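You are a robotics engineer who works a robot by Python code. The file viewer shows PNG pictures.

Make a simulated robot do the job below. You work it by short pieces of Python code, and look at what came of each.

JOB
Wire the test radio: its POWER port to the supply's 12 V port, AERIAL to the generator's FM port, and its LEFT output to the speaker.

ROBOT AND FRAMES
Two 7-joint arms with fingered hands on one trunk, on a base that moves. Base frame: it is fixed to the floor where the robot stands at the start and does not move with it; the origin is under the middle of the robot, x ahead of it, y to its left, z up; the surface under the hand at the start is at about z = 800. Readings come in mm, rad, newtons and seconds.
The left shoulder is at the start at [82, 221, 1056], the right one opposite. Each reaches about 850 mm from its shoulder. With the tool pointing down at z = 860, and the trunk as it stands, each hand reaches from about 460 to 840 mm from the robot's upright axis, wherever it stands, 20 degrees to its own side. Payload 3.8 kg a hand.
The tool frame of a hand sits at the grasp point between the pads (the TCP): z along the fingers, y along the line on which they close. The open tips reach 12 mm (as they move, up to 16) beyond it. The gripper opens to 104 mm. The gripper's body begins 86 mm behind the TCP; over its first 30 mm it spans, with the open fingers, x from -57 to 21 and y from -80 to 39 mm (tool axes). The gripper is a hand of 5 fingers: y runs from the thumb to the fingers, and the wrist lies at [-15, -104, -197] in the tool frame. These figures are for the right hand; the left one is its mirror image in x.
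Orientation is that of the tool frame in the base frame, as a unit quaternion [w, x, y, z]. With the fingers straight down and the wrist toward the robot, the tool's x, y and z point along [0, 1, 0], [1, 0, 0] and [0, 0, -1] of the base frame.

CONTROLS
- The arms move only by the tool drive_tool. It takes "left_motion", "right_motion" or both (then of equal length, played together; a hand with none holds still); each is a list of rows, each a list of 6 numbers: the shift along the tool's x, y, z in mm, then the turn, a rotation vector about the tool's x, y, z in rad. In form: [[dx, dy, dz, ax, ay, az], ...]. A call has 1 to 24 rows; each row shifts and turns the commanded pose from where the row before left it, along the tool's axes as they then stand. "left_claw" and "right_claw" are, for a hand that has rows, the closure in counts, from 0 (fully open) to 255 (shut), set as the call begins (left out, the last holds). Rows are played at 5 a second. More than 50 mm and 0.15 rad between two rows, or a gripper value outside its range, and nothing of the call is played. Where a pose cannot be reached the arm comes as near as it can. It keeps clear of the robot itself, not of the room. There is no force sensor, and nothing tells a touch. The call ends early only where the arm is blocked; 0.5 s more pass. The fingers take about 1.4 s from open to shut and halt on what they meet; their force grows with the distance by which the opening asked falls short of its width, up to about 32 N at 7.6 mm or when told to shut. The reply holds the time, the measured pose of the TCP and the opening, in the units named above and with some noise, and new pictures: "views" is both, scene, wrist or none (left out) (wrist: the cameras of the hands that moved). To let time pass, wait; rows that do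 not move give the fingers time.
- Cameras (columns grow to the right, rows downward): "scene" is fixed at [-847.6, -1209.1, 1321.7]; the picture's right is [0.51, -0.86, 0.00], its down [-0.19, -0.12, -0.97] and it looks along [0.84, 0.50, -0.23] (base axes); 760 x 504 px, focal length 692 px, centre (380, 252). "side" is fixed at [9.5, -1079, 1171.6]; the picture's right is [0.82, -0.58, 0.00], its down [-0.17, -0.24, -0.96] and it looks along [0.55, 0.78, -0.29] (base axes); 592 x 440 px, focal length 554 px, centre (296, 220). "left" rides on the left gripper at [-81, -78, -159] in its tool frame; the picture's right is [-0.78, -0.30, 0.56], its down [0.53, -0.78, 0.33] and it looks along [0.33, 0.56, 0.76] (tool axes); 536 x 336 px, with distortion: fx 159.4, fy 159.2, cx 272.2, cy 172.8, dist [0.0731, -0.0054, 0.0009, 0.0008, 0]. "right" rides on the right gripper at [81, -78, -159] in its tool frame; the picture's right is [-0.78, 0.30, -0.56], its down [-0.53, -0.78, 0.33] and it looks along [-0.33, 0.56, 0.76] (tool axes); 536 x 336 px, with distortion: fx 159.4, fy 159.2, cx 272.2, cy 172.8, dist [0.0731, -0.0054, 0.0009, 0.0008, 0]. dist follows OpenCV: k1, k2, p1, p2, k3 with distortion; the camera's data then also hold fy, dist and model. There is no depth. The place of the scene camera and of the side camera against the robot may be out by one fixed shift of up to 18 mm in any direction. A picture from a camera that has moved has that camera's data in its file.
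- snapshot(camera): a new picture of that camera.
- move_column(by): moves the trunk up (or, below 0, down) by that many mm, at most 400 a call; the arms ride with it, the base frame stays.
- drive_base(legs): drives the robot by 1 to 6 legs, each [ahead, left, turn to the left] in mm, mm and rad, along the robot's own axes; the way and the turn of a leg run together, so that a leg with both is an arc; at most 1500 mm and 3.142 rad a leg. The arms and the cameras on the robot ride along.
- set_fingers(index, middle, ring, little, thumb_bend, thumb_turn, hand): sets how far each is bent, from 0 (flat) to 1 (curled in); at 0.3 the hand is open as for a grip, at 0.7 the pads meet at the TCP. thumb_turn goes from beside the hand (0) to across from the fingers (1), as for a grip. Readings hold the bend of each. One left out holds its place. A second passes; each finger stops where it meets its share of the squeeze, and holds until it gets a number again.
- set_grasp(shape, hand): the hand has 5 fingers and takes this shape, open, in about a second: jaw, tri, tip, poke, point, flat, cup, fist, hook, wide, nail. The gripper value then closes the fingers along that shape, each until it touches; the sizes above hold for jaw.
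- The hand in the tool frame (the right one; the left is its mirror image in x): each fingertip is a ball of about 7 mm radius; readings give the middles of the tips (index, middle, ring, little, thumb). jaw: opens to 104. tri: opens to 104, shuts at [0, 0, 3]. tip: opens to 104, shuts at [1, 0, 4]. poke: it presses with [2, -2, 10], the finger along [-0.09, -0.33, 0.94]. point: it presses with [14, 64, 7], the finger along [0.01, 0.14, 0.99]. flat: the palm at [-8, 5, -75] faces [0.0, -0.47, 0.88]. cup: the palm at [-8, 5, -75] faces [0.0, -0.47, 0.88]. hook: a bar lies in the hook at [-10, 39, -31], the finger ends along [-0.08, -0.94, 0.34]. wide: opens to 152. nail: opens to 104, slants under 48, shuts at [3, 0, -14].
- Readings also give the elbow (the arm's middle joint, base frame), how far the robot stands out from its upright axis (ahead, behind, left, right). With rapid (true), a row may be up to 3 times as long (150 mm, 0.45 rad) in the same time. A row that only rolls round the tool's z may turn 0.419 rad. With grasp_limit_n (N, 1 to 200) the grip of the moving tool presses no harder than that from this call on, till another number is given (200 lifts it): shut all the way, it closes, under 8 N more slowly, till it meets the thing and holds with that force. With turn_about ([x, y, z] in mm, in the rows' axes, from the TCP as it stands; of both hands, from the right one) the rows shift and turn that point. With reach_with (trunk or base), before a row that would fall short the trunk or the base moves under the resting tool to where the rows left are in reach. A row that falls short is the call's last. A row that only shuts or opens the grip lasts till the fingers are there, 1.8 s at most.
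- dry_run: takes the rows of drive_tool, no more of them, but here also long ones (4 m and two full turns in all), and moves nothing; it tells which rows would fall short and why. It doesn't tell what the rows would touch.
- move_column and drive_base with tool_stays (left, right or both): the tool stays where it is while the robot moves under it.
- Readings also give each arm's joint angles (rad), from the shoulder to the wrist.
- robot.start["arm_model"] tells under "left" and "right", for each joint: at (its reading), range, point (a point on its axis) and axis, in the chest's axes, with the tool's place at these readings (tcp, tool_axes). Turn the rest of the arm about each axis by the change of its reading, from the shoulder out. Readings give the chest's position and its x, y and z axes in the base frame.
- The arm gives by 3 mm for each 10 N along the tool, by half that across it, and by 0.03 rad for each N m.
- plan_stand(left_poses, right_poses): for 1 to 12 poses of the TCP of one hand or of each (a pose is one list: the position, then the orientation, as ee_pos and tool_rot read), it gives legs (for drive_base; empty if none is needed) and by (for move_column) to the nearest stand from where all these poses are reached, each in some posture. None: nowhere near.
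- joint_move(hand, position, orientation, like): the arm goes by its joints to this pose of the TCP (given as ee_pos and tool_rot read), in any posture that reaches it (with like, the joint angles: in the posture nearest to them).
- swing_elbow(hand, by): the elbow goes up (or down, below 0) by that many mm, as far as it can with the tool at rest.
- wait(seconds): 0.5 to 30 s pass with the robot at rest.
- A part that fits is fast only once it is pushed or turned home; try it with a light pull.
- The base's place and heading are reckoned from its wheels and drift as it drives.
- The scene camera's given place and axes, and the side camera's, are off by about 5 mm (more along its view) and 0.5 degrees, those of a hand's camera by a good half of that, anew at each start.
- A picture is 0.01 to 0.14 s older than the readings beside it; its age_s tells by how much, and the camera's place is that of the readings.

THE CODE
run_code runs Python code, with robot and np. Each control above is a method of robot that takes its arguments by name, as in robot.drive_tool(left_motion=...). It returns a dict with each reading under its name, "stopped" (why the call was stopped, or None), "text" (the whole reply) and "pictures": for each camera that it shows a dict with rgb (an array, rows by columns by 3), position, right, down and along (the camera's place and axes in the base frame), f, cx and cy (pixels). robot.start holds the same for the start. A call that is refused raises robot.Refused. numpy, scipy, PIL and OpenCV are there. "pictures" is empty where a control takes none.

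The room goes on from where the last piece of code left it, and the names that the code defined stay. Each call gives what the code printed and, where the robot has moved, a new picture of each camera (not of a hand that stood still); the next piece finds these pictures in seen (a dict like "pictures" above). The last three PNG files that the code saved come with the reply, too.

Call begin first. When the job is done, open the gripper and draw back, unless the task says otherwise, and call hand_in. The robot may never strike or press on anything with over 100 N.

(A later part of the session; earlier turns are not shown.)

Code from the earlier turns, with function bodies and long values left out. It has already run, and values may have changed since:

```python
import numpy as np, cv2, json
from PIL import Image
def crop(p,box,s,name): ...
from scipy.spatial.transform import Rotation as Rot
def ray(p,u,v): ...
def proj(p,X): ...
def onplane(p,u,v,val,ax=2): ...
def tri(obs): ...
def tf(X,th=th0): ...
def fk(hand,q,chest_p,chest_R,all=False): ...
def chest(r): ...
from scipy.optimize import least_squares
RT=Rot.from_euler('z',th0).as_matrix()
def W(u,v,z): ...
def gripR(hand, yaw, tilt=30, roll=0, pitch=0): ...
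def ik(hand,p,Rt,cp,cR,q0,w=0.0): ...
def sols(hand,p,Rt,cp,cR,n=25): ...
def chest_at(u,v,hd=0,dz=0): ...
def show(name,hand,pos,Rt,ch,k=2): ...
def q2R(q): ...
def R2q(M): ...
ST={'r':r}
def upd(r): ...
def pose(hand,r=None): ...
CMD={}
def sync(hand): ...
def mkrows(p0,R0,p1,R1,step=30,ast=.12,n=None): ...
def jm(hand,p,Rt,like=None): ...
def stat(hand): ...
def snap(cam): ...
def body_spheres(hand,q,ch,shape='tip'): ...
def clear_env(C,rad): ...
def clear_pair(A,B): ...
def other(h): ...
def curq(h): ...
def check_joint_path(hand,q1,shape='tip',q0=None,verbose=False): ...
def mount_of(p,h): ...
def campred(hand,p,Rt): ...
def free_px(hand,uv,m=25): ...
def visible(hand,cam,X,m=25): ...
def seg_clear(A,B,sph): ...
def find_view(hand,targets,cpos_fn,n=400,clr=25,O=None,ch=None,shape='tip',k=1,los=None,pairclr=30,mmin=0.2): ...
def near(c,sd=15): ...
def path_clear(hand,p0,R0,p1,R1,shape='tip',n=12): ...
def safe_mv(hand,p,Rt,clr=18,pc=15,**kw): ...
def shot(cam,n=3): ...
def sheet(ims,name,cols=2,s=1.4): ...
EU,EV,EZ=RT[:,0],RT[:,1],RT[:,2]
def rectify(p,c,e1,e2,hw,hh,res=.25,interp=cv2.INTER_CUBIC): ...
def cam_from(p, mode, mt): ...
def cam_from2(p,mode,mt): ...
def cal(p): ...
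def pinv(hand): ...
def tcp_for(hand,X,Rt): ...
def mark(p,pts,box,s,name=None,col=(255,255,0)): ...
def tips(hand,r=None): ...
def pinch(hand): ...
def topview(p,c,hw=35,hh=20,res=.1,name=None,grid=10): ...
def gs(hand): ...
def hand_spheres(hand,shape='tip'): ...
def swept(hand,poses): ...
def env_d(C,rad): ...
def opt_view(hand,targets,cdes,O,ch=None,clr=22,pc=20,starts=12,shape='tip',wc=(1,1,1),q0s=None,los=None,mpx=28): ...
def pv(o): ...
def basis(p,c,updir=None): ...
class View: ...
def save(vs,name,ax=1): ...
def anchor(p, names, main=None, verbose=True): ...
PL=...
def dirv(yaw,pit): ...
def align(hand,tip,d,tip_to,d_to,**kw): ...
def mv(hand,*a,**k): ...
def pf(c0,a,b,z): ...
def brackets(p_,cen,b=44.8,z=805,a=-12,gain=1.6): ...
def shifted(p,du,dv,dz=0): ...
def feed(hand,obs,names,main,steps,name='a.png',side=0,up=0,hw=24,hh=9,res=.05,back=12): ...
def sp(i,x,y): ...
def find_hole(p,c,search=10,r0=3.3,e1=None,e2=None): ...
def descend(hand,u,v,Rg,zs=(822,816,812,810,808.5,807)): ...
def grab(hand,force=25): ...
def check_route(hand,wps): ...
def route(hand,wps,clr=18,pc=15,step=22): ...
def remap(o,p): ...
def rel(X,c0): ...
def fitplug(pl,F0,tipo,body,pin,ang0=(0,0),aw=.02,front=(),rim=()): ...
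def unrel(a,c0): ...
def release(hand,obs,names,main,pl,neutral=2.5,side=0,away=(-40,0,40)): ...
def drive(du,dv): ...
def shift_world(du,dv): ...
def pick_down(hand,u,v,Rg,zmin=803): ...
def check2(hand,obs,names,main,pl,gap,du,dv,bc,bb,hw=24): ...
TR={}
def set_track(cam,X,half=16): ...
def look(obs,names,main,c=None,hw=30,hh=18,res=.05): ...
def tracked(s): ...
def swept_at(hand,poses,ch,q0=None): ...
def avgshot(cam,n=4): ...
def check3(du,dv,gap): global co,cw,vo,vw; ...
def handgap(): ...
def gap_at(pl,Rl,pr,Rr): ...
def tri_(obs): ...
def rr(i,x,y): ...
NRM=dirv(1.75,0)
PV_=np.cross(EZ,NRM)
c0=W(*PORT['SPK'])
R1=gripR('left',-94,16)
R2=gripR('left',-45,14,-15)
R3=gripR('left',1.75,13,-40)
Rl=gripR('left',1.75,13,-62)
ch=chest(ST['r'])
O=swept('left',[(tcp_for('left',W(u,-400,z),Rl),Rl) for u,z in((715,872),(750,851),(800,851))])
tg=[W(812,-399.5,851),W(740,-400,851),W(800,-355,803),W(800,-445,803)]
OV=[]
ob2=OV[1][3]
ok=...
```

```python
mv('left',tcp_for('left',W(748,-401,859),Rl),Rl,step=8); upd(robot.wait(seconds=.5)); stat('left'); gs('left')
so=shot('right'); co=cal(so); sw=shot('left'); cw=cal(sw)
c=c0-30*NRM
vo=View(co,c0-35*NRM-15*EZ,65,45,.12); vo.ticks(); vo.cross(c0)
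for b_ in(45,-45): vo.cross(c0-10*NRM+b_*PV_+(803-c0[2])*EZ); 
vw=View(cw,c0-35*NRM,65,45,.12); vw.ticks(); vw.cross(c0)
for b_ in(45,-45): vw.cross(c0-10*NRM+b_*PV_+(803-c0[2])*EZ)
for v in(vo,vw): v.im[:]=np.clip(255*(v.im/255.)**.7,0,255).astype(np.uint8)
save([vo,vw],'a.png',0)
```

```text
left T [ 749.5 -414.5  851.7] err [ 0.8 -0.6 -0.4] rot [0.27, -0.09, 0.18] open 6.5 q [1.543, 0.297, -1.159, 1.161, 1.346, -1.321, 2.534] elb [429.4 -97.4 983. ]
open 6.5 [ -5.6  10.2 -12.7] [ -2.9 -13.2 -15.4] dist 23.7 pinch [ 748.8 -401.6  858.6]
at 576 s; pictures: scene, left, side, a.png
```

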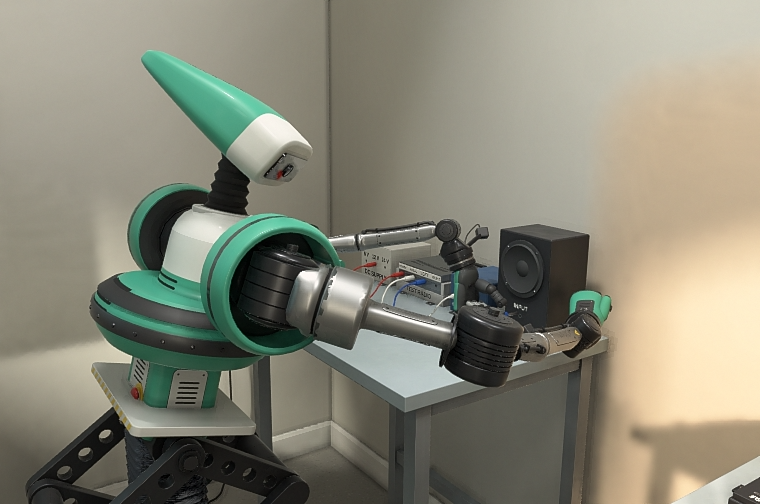

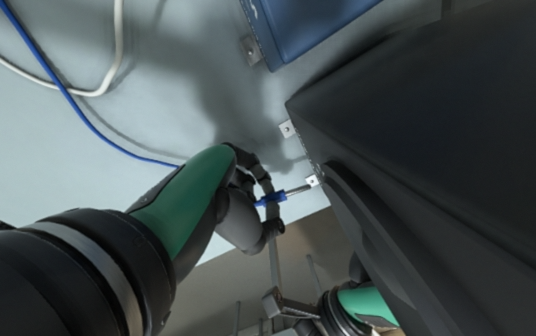

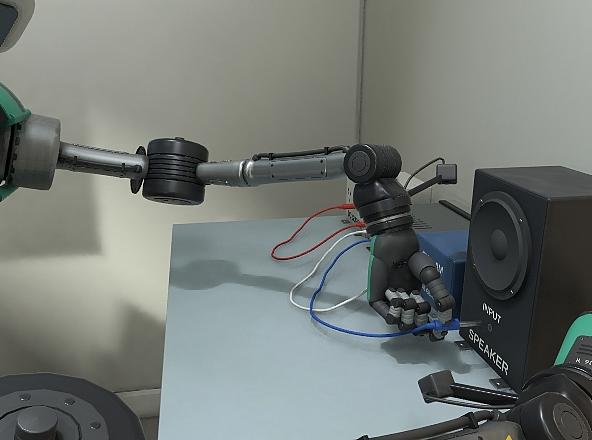

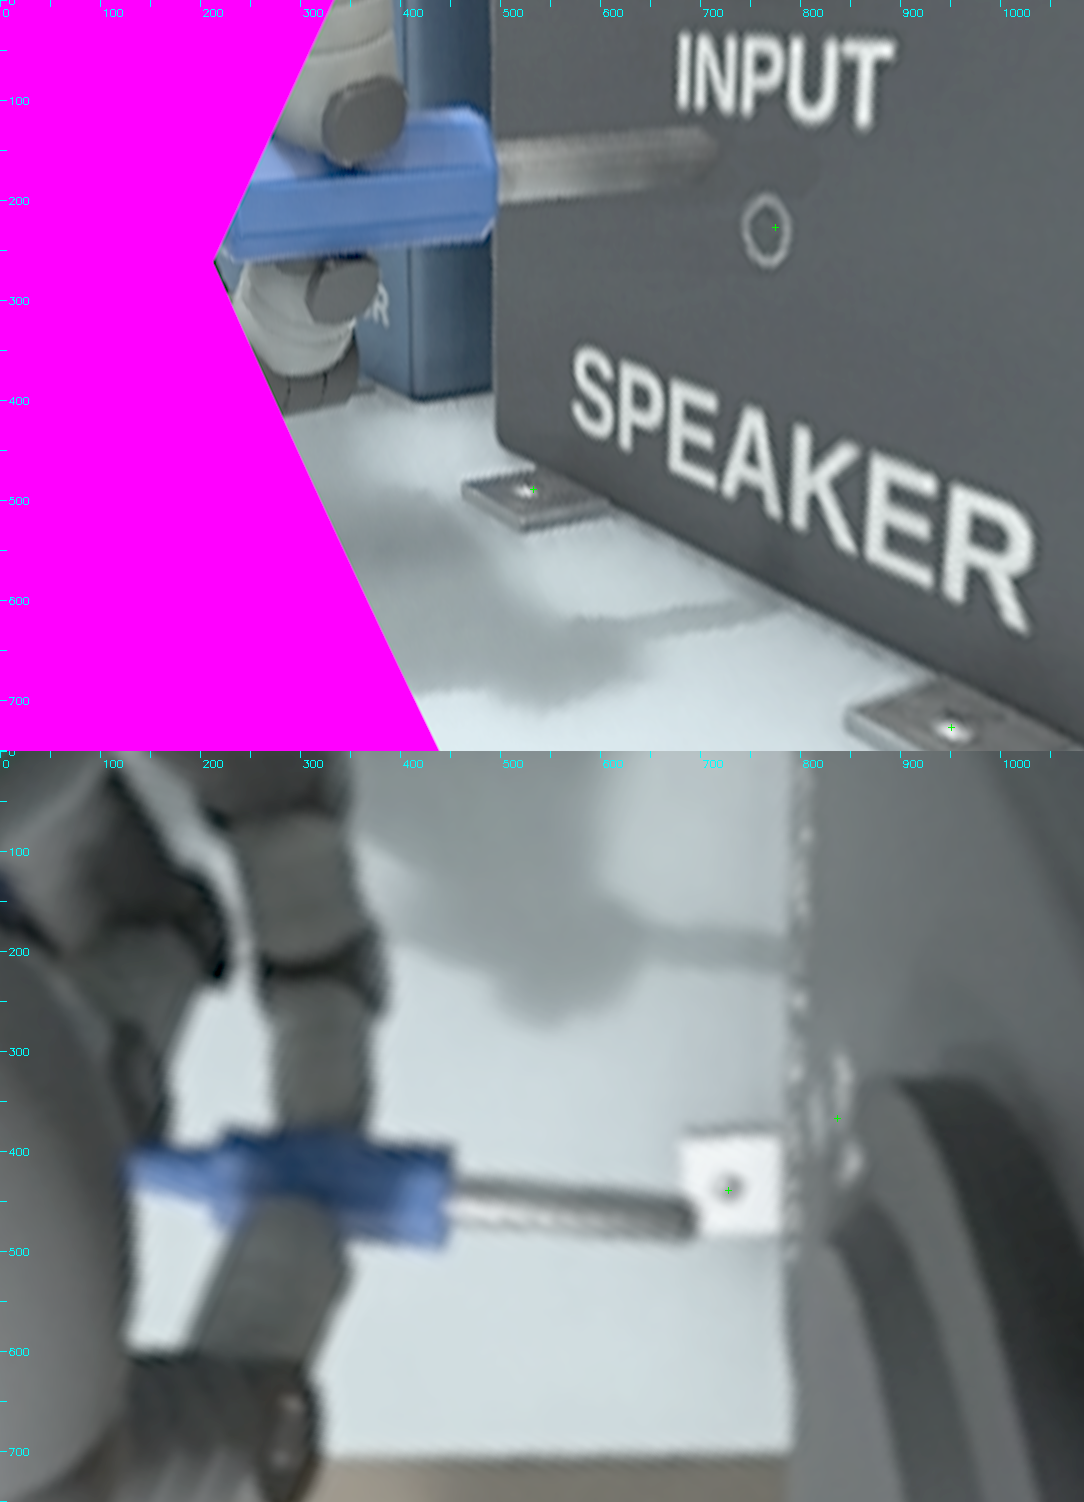

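```python
o,r_=ray(*vo.obs(295,415))
for v in(-350,-365,-380):
    ot=RT.T@o; rt=RT.T@r_; print('knuckle',ot+rt*(v-ot[1])/rt[1])
SCR=[c0-10*NRM+b_*PV_+(803-c0[2])*EZ for b_ in(45,-45)]
def anch2(p,pts,uvs,w):
    def mk(x):
        q=dict(p); q['position']=p['position']+x[:3]; Rr=Rot.from_rotvec(x[3:]/200).as_matrix()
        for a_ in('right','down','along'): q[a_]=Rr@p[a_]
        return q
    def f(x):
        q=mk(x); return np.r_[np.concatenate([(proj(q,X)-uv)*k for X,uv,k in zip(pts,uvs,w)]),x[:3]/3,x[3:]/1.2]
    s=least_squares(f,np.zeros(6)); print('anchor',RT.T@s.x[:3],s.x[3:],'res',s.fun[:-6]); return mk(s.x)
print(vo.obs(767,231)[1:])
uvh=np.array(vo.obs(767,231)[1:]).ravel()
co=anch2(co,[c0,SCR[0],SCR[1]],[uvh,np.array(vo.obs(527,490)[1:]).ravel(),np.array(vo.obs(953,727)[1:]).ravel()],[10,1,1])
def gam(v,g=.7): v.im[:]=np.clip(255*(v.im/255.)**g,0,255).astype(np.uint8); return v
c=c0-35*NRM+6*EZ
vo=gam(View(co,c,40,13,.06)); vw=View(cw,c,40,13,.06)
for v in(vo,vw): v.ticks(); v.cross(c0)
vs=[View(cw,X,20,9,.06) for X in SCR]
for v,X in zip(vs,SCR): v.ticks(); v.cross(X)
b=np.concatenate([v.im for v in vs],1)[:,:vo.im.shape[1]]; b=np.pad(b,((0,0),(0,vo.im.shape[1]-b.shape[1]),(0,0)))
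Image.fromarray(np.concatenate([vo.im,vw.im,b],0)).save('a.png'); print(vo.im.shape)
```

```text
knuckle [ 763.7 -350.   819.5]
knuckle [ 758.6 -365.   824.1]
knuckle [ 753.5 -380.   828.7]
(np.float64(156.77035473468334), np.float64(106.95830095558031))
anchor [-0.1 -0.6  0.4] [ 0.8  0.2 -0.9] res [ 0.2 -0.  -0.1  0.5 -1.6 -0.4]
(434, 1334, 3)
at 576 s; pictures: a.png
```

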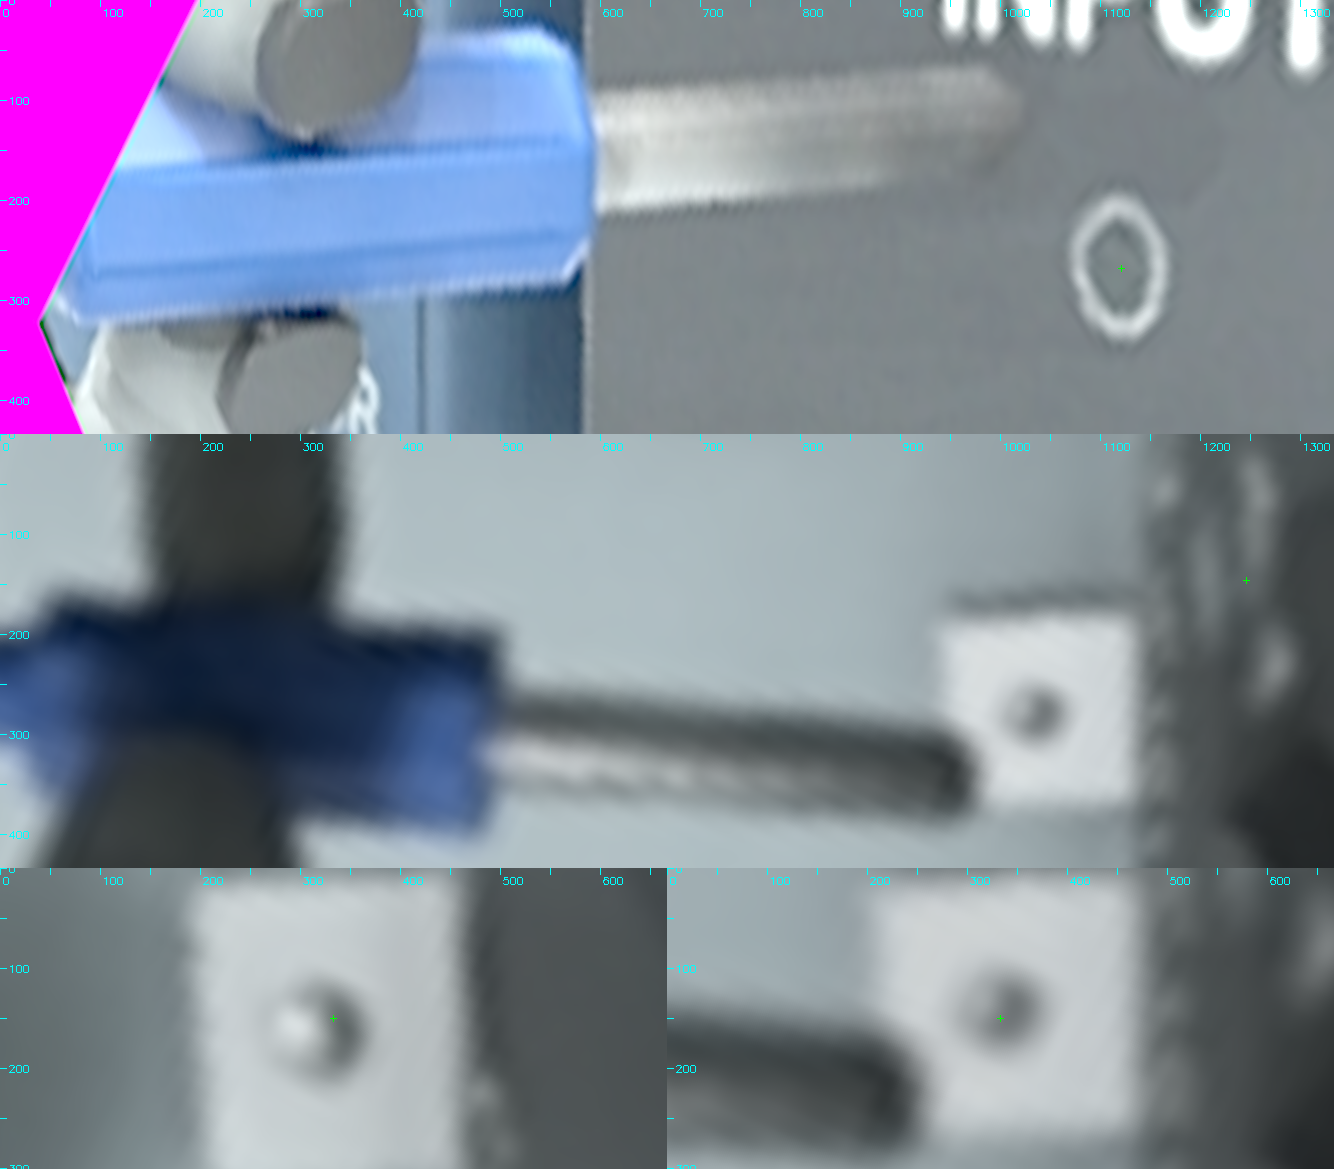

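```python
uv=lambda v,x,y: np.array(v.obs(x,y)[1:]).ravel()
cw2=anch2(cw,SCR,[uv(vs[0],315,163),uv(vs[1],333,142)],[3,3])
A=vo.obs; B=lambda x,y,vw=vw: remap(vw.obs(x,y),cw2)
F,d=fitplug(PL['blue'],c0-45*NRM+8*EZ,[A(1025,117),B(978,345)],
 [A(440,38),A(520,30),A(100,322),A(550,286),B(70,155),B(490,193),B(310,390),B(470,405)],
 [A(620,91),A(950,67),A(620,213),A(850,188),B(540,256),B(920,295),B(540,355),B(920,391)],(-3,3),front=[B(492,300)],rim=[A(597,160)])
v1=gam(View(co,c,40,13,.06)); v2=View(cw2,c,40,13,.06)
for v in(v1,v2): v.plug(F,d,PL['blue'])
save([v1,v2],'a.png',0)
ax=np.cross(d,dirv(1.75,.3)); Rr=Rot.from_rotvec(ax).as_matrix(); p0,R0=CMD['left']; tip=F+d*29
for g in(6,-29):
    pn=c0-g*NRM+Rr@(p0-tip); cam=campred('left',pn,Rr@R0)['position']; print('cam',tf(cam),rel(cam,c0)); hs=hand_spheres('left'); C=pn+hs[:,:3]@(Rr@R0).T; print(clear_env(C,hs[:,3]), clear_env(C[22:25],hs[22:25,3]))
```

```text
anchor [0.8 1.5 2.1] [-0.2 -0.1 -1. ] res [ 0.5 -0.6 -0.5  0.7]
F [ 768.1 -403.8  861.1] tip rel [-15.7  -6.8  11.4] yaw -5.7 pitch 1.7 dr [0.3 0.1] res [-0.5  0.9 -0.1  0.2 -0.2  0.1  0.6 -0.5  0.  -0.4  0.4  0.6  0.1  0.6 -0.3 -0.2 -0.4 -0.5  0.3  0.3  0.4  0.2 -0.1 -0.3 -0.2 -0.3]
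cam [ 787.  -290.9  991.1] [-22.2 109.3 140.5]
(4.726592942086313, 'table', 44) (15.628274648813253, 'spk', 0)
cam [ 822.  -289.9  991.1] [ 12.8 109.3 140.5]
(-2.3981533932262664, 'spk', 39) (10.236953690815351, 'spk', 2)
at 576 s; pictures: a.png
```

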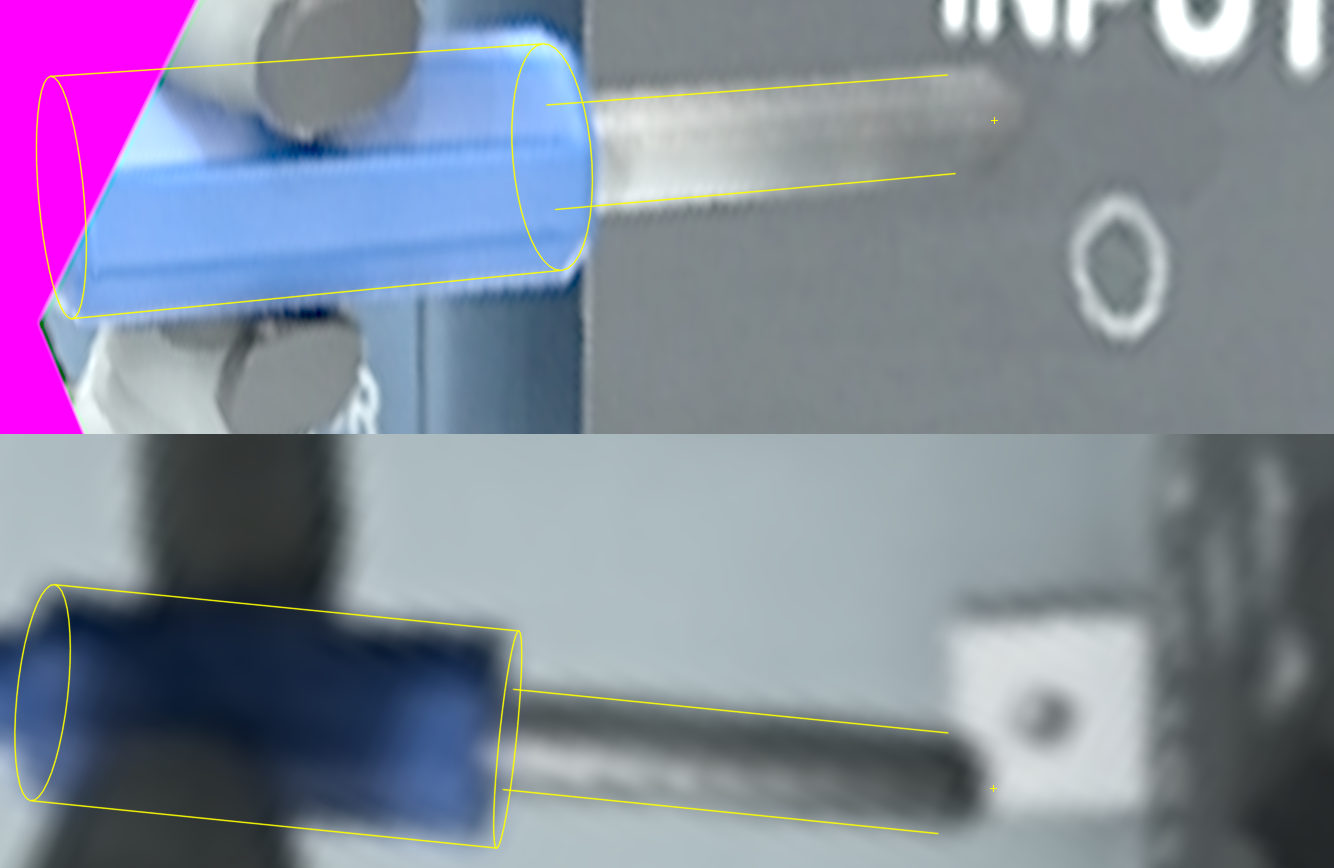

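```python
dd=dirv(1.75,.3); ax=np.cross(d,dd); s_=np.linalg.norm(ax)
Rr=Rot.from_rotvec(dd*np.radians(-3)).as_matrix()@Rot.from_rotvec(ax/s_*np.arcsin(s_)).as_matrix()
p0,R0=CMD['left']; mv('left',c0-8*NRM+Rr@(p0-tip),Rr@R0,step=2.5,ast=.025); upd(robot.wait(seconds=.5)); stat('left'); gs('left')
def blob(p,X,hw=6,res=.1,dark=True):
    pass
def check4(gap,g=1.0):
    global co,cw,vo,vw,vs
    co=cal(shot('right')); cw=cal(shot('left'))
    c=c0-28*NRM
    vo=View(co,c,38,11,.06); vw=View(cw,c,38,11,.06)
    vo.im[:]=np.clip(vo.im*1.35,0,255).astype(np.uint8)
    for v in(vo,vw): v.ticks(); v.cross(c0)
    vs=[View(cw,X,19,9,.06) for X in SCR]
    for v,X in zip(vs,SCR): v.ticks(); v.cross(X)
    b=np.concatenate([v.im for v in vs],1)[:,:vo.im.shape[1]]; b=np.pad(b,((0,0),(0,vo.im.shape[1]-b.shape[1]),(0,0)))
    Image.fromarray(np.concatenate([vo.im,vw.im,b],0)).save('a.png'); print(vo.im.shape,vs[0].im.shape)
check4(8)
```

```text
left T [ 758.7 -414.3  842.4] err [ 1.3 -0.7 -0.2] rot [-0.14, -0.24, 0.15] open 6.5 q [1.52, 0.307, -1.173, 1.169, 1.339, -1.25, 2.669] elb [432.6 -89.6 983.4]
open 6.5 [ -5.6  10.2 -12.7] [ -2.9 -13.2 -15.4] dist 23.7 pinch [ 756.4 -401.2  848.6]
(367, 1267, 3) (301, 634, 3)
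at 578 s; pictures: scene, left, side, a.png
```

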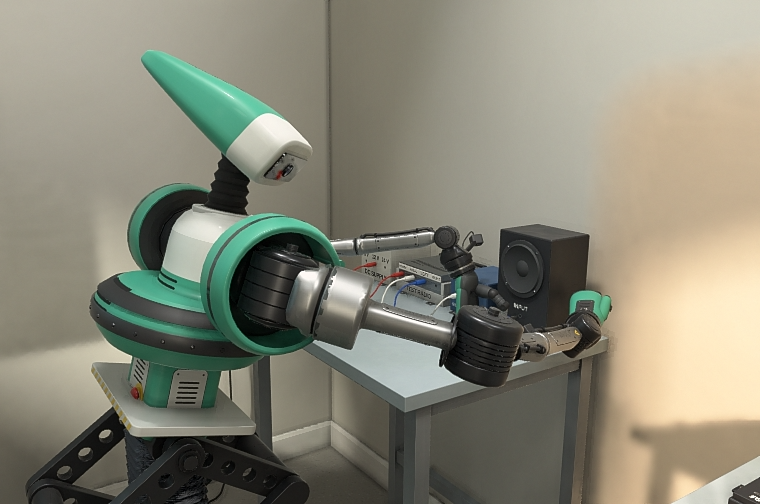

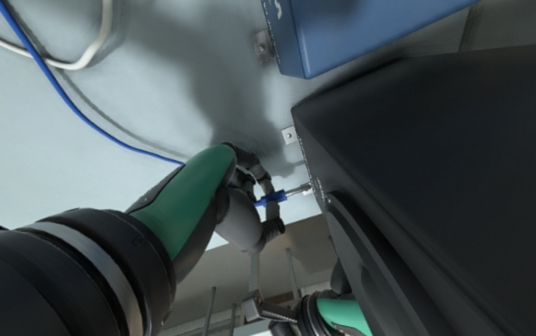

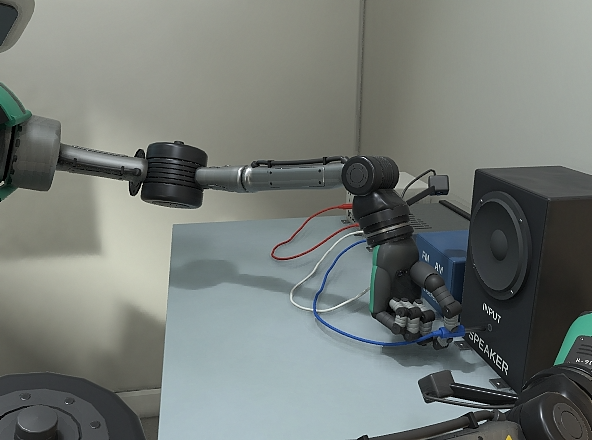

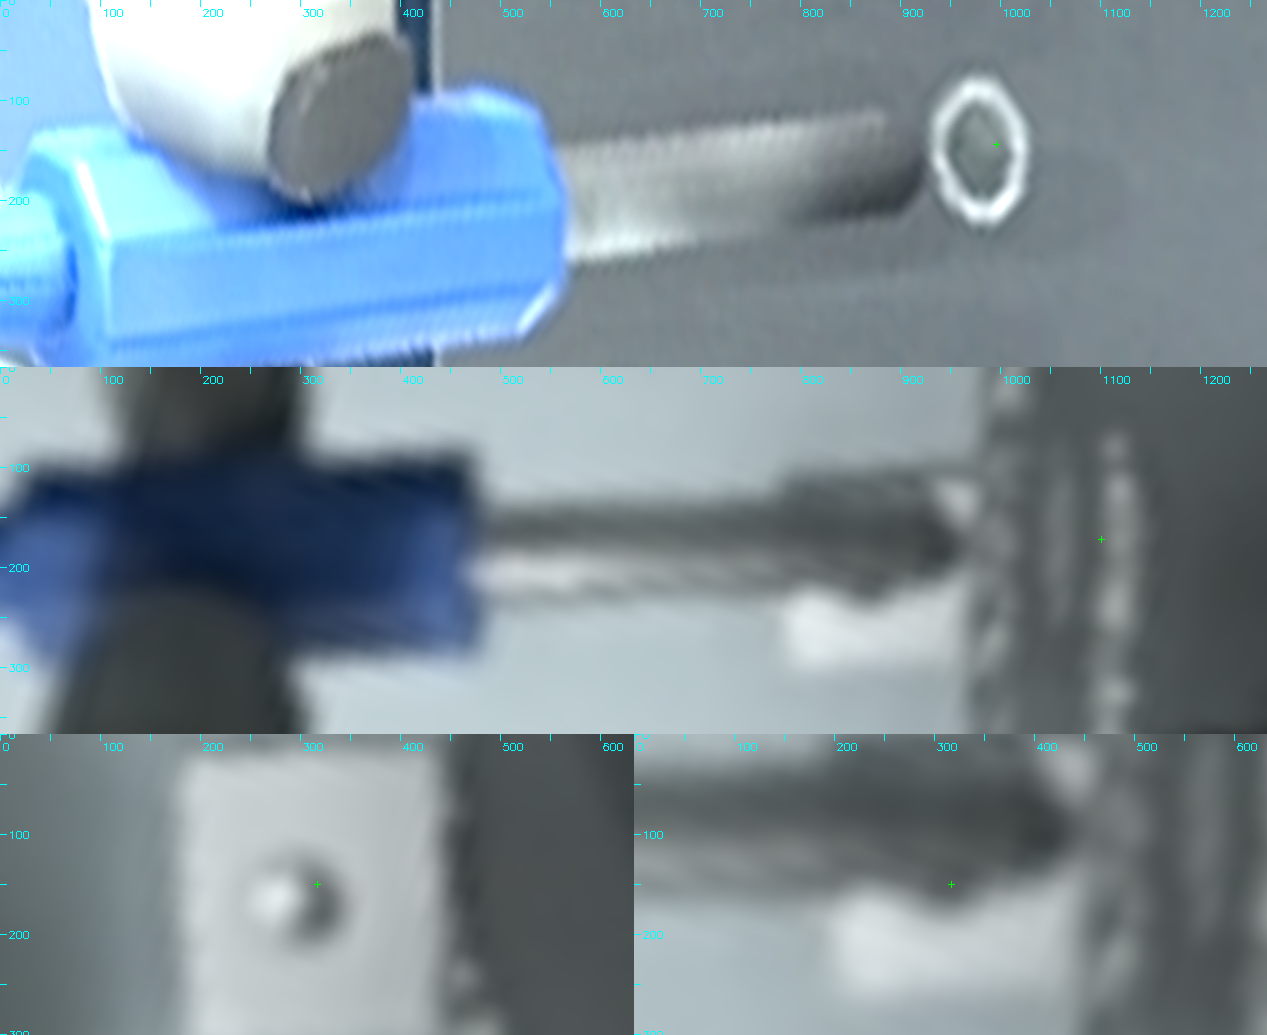

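```python
co2=anch2(co,[c0],[uv(vo,979,149)],[10])
cw2=anch2(cw,[c0]+SCR,[uv(vw,1060,172),uv(vs[0],297,165),uv(vs[1],315,138)],[8,1,1])
A=lambda x,y,vo=vo: remap(vo.obs(x,y),co2); B=lambda x,y,vw=vw: remap(vw.obs(x,y),cw2)
F,d=fitplug(PL['blue'],c0-37*NRM,[A(925,153),B(968,178)],
 [A(90,126),A(470,87),A(300,362),A(500,340),B(40,92),B(460,86),B(320,288),B(460,289)],
 [A(580,143),A(860,109),A(580,263),A(860,215),B(520,135),B(760,131),B(520,238),B(760,229)],(1.75,1),front=[B(480,187)],rim=[A(568,205)])
c=c0-28*NRM; v1=View(co2,c,38,11,.06); v2=View(cw2,c,38,11,.06)
for v in(v1,v2): v.plug(F,d,PL['blue']); v.cross(c0)
save([v1,v2],'a.png',0)
```

```text
anchor [ 0.8 -0.5  0.3] [ 0.  -0.1 -0.1] res [0. 0.]
anchor [2.3 1.3 1.5] [0.  0.3 0.1] res [ 0.2 -0.1 -0.9  0.  -1.3  0.8]
F [ 777.5 -401.   850.2] tip rel [-6.  -0.3 -0.1] yaw 2.1 pitch 0.7 dr [0.2 0.2] res [-0.2  0.3 -0.2 -0.3  0.1 -0.   0.2 -0.1 -0.   0.3  0.5  0.6  0.3  0.8 -0.4 -0.6 -0.7 -0.5  0.2  0.3  0.5 -0.  -0.1 -0.1 -0.  -0.3]
at 578 s; pictures: a.png
```

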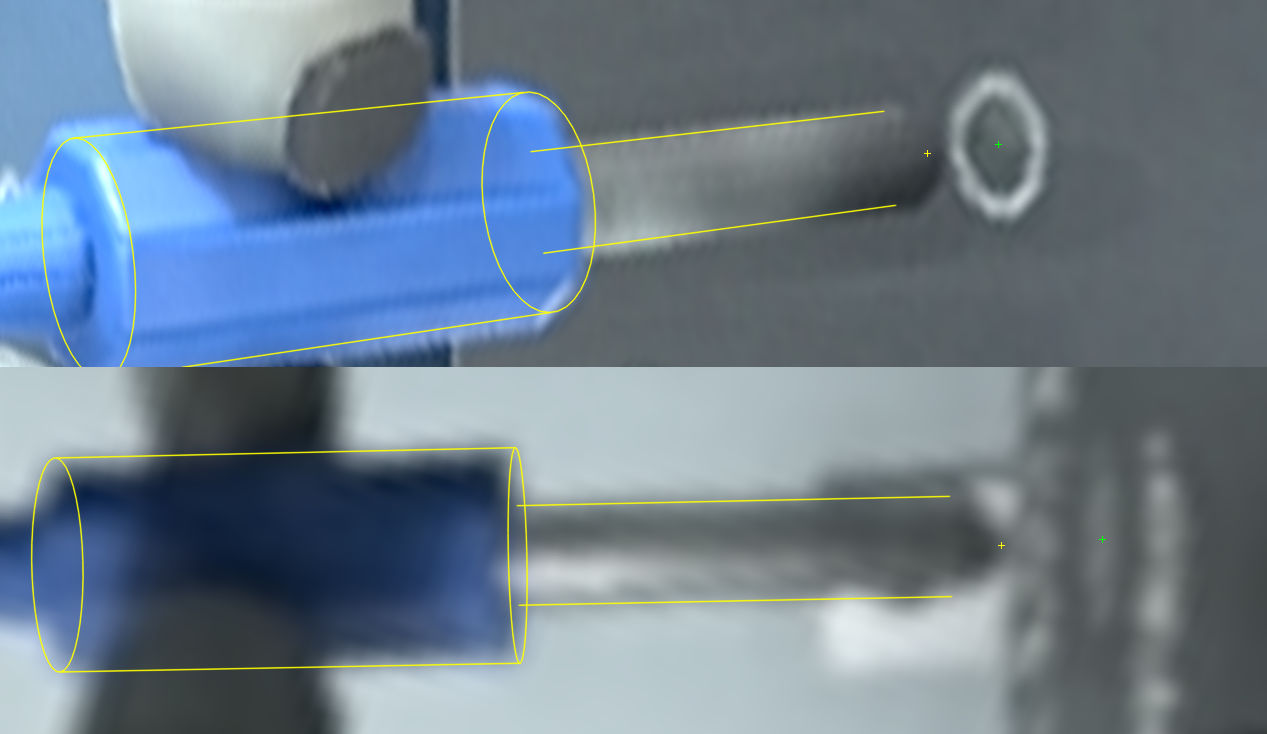

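```python
set_track(co2,c0-18*PV_-30*EZ,16); print(TR['box'])
vs_=feed('left','right',None,'SPK',[4,3,3,3],side=.2,hw=36,hh=9,res=.06,back=22)
```

```text
(np.int64(128), np.int64(128), np.int64(160), np.int64(160))
4 err [1.7 0.1 0.7] open 6.5 [ -5.6  10.2 -12.7] [ -2.9 -13.2 -15.4] track 0.05 -0.01 cc 1.00
3 err [ 1.2 -1.   0.8] open 6.5 [ -5.6  10.2 -12.7] [ -2.9 -13.2 -15.4] track 0.06 -0.02 cc 1.00
3 err [ 0.9 -1.4 -0.8] open 6.5 [ -5.6  10.2 -12.7] [ -2.9 -13.2 -15.4] track 0.03 -0.06 cc 1.00
3 err [ 1.5 -1.1  0.1] open 6.4 [ -5.6  10.2 -12.7] [ -2.9 -13.2 -15.4] track 0.04 -0.01 cc 1.00
at 583 s; pictures: scene, left, side, a.png
```

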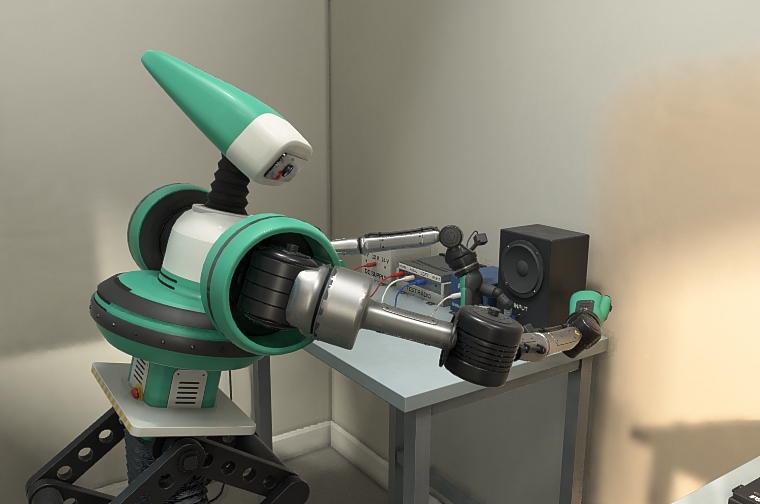

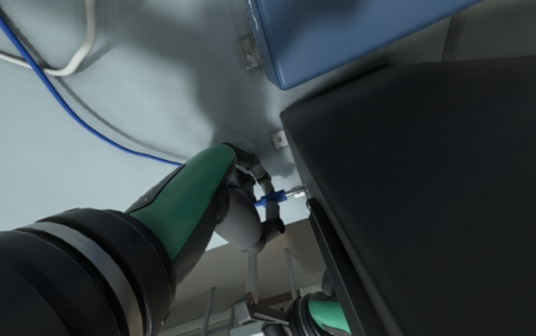

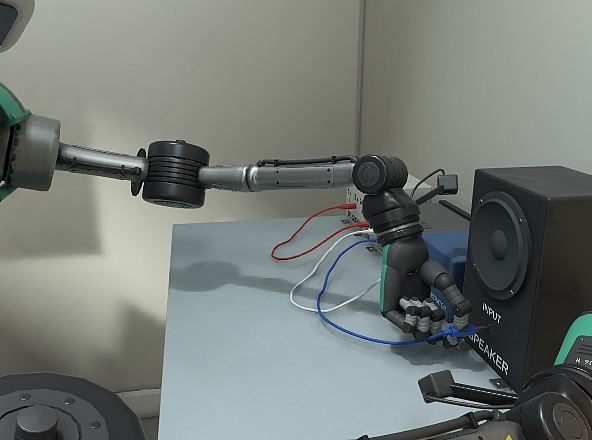

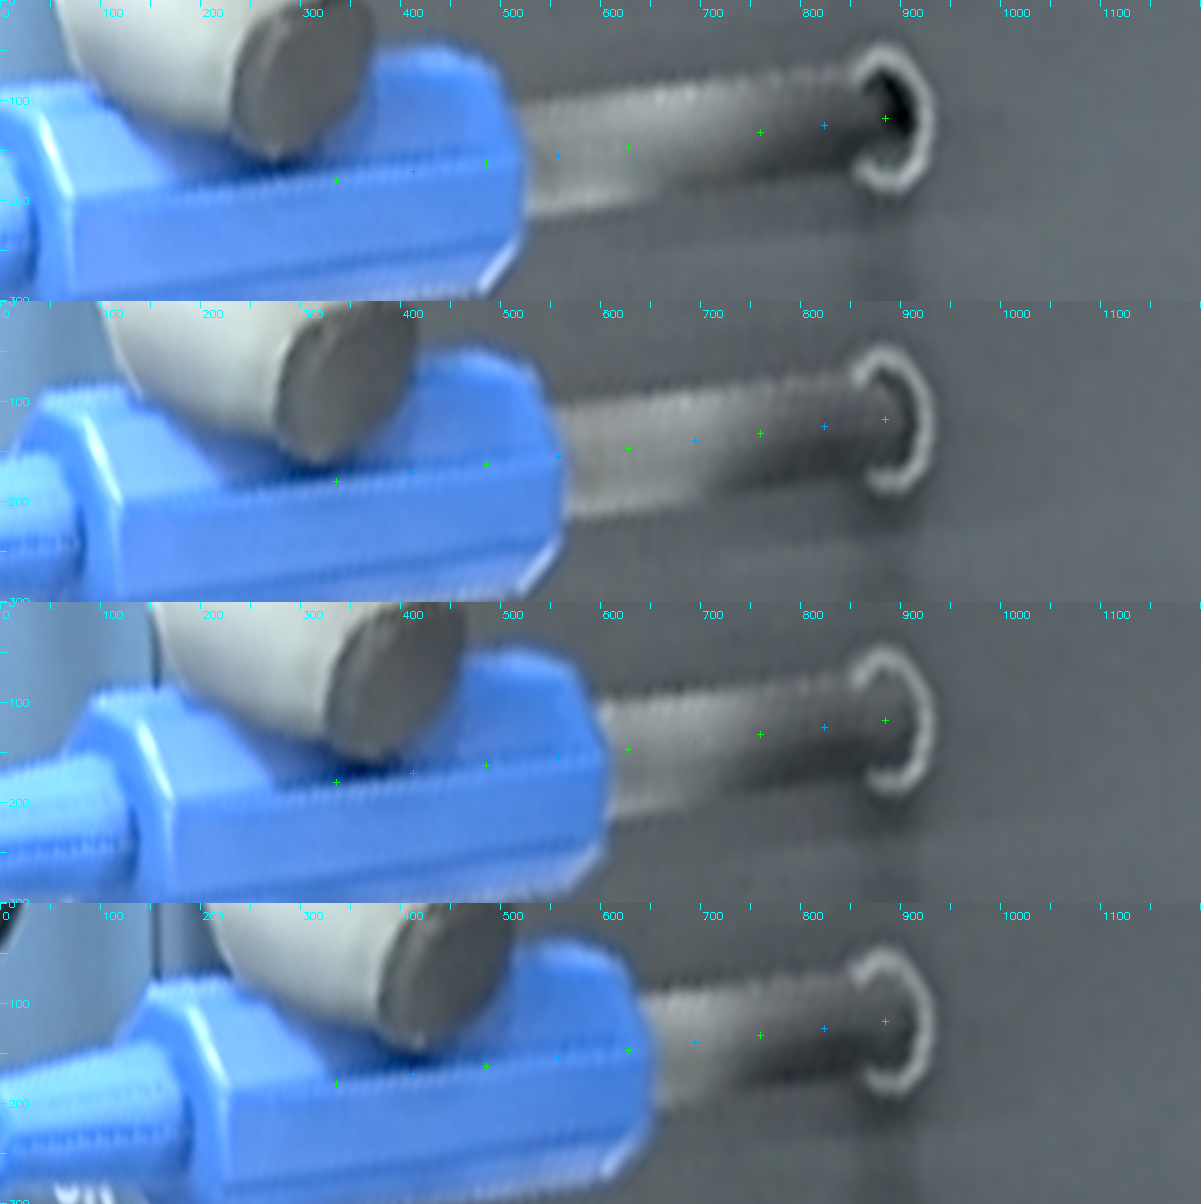

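```python
vs_=feed('left','right',None,'SPK',[4,4,4],side=.3,hw=36,hh=9,res=.06,back=22); stat('left')
p=shot('right'); Image.fromarray(cv2.resize(np.clip(255*(p['rgb'][:200,:280]/255.)**.7,0,255).astype(np.uint8),None,fx=3.5,fy=3.5,interpolation=cv2.INTER_CUBIC)).save('b.png')
```

```text
4 err [-0.1 -0.2 -0.8] open 6.4 [ -5.6  10.2 -12.7] [ -1.5 -12.5 -14.4] track 0.11 0.15 cc 1.00
4 err [ 0.8 -0.5  0.3] open 5.1 [ -3.7   9.3 -12.7] [ -0.7 -12.6 -14.9] track 0.11 0.36 cc 0.99
4 err [0.7 0.4 0.1] open 5.1 [ -3.7   9.3 -12.7] [ -0.7 -12.6 -14.9] track 0.11 0.27 cc 0.99
left T [ 783.  -411.9  842.7] err [0.7 0.4 0.1] rot [0.0, -0.18, 0.15] open 5.1 q [1.548, 0.229, -1.157, 0.997, 1.353, -1.248, 2.573] elb [ 436.3 -118.   989.4]
at 588 s; pictures: scene, left, side, a.png, b.png
```

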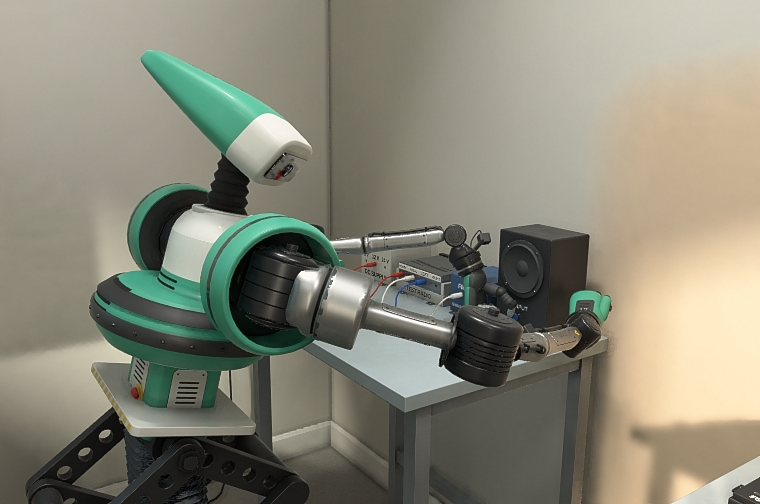

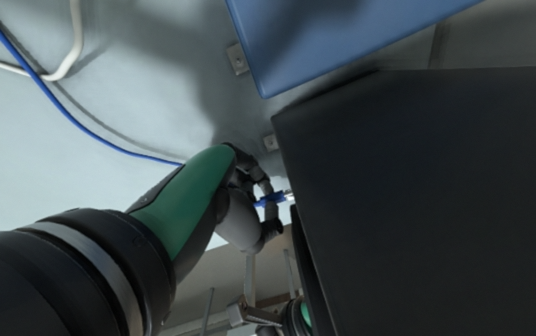

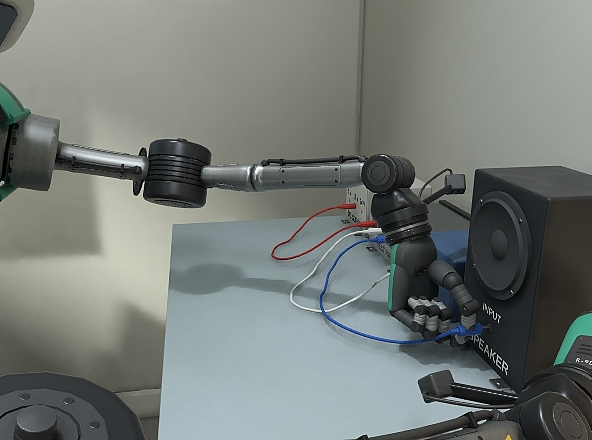

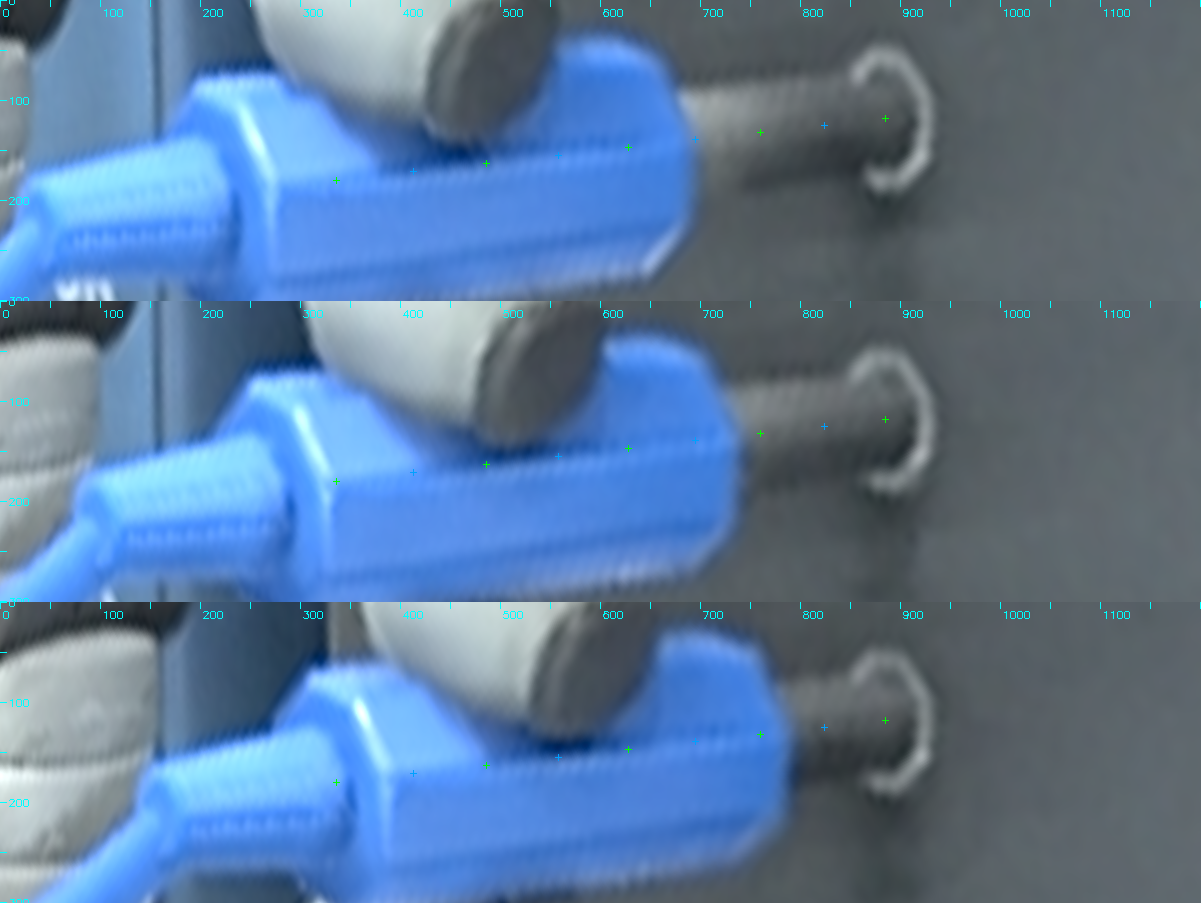

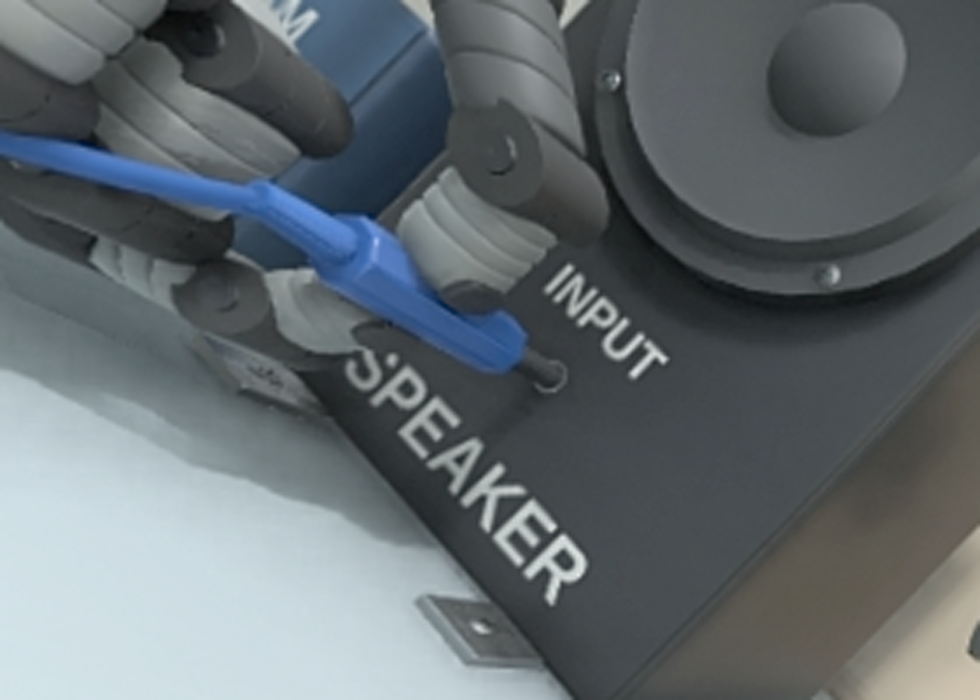

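```python
cr=tracked(p); cl=cal(shot('left')); print(tf(cl['position']))
for n,xy in(('knuckle front',(607,210)),('knuckle top front',(585,165)),('knuckle pin',(500,152)),('prox',(565,60))):
    o,r_=ray(cr,xy[0]/3.5,xy[1]/3.5); ot=RT.T@o; rt=RT.T@r_
    print(n,[rel(o+r_*(v-ot[1])/rt[1],c0).round(1).tolist() for v in(-385,-395,-405)])
v=View(cl,c0-15*NRM+15*EZ,45,55,.12); v.ticks(); gam(v,.6)
for k in range(0,25,5): v.cross(c0-k*NRM+35*EZ); v.cross(c0-k*NRM)
save([v],'a.png',0)
```

```text
track 0.11 0.26 cc 0.99
[ 809.3 -283.   986.4]
knuckle front [[-5.4, 14.7, 40.4], [-12.4, 4.9, 39.8], [-19.4, -4.9, 39.2]]
knuckle top front [[-14.4, 14.9, 43.7], [-20.8, 5.1, 42.9], [-27.2, -4.7, 42.1]]
knuckle pin [[-25.8, 15.3, 31.9], [-31.5, 5.5, 31.8], [-37.3, -4.4, 31.7]]
prox [[-28.0, 15.4, 55.0], [-33.6, 5.5, 53.5], [-39.2, -4.3, 52.0]]
at 588 s; pictures: a.png
```

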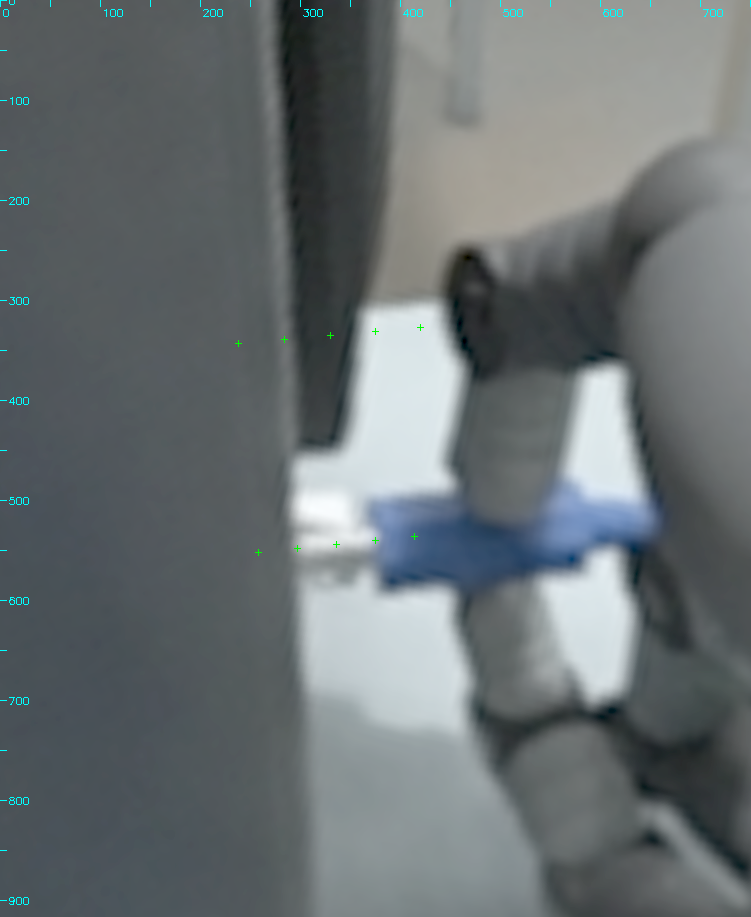

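```python
vs_=feed('left','right',None,'SPK',[4,3,3,3],hw=30,hh=9,res=.06,back=12); stat('left')
```

```text
4 err [-1.4  0.1 -0.4] open 5.3 [ -3.7   9.3 -12.7] [ -0.7 -12.6 -14.9] track 0.34 0.86 cc 0.98
3 err [-3.3 -0.5  0.5] open 5.2 [ -3.7   9.3 -12.7] [  0.1 -13.  -14.3] track 0.46 1.34 cc 0.97
3 err [-1.3  0.1  0.3] open 5.3 [ -3.7   9.3 -12.7] [  0.1 -13.  -14.3] track 0.41 1.37 cc 0.97
3 err [-2.1 -0.2  1.7] open 5.3 [ -3.7   9.3 -12.7] [  0.1 -13.  -14.3] track 0.43 1.47 cc 0.96
left T [ 793.2 -412.1  844.3] err [-2.1 -0.2  1.7] rot [-0.18, -0.15, 0.09] open 5.3 q [1.564, 0.187, -1.148, 0.904, 1.36, -1.246, 2.522] elb [ 435.5 -127.5  990.4]
at 593 s; pictures: scene, left, side, a.png
```

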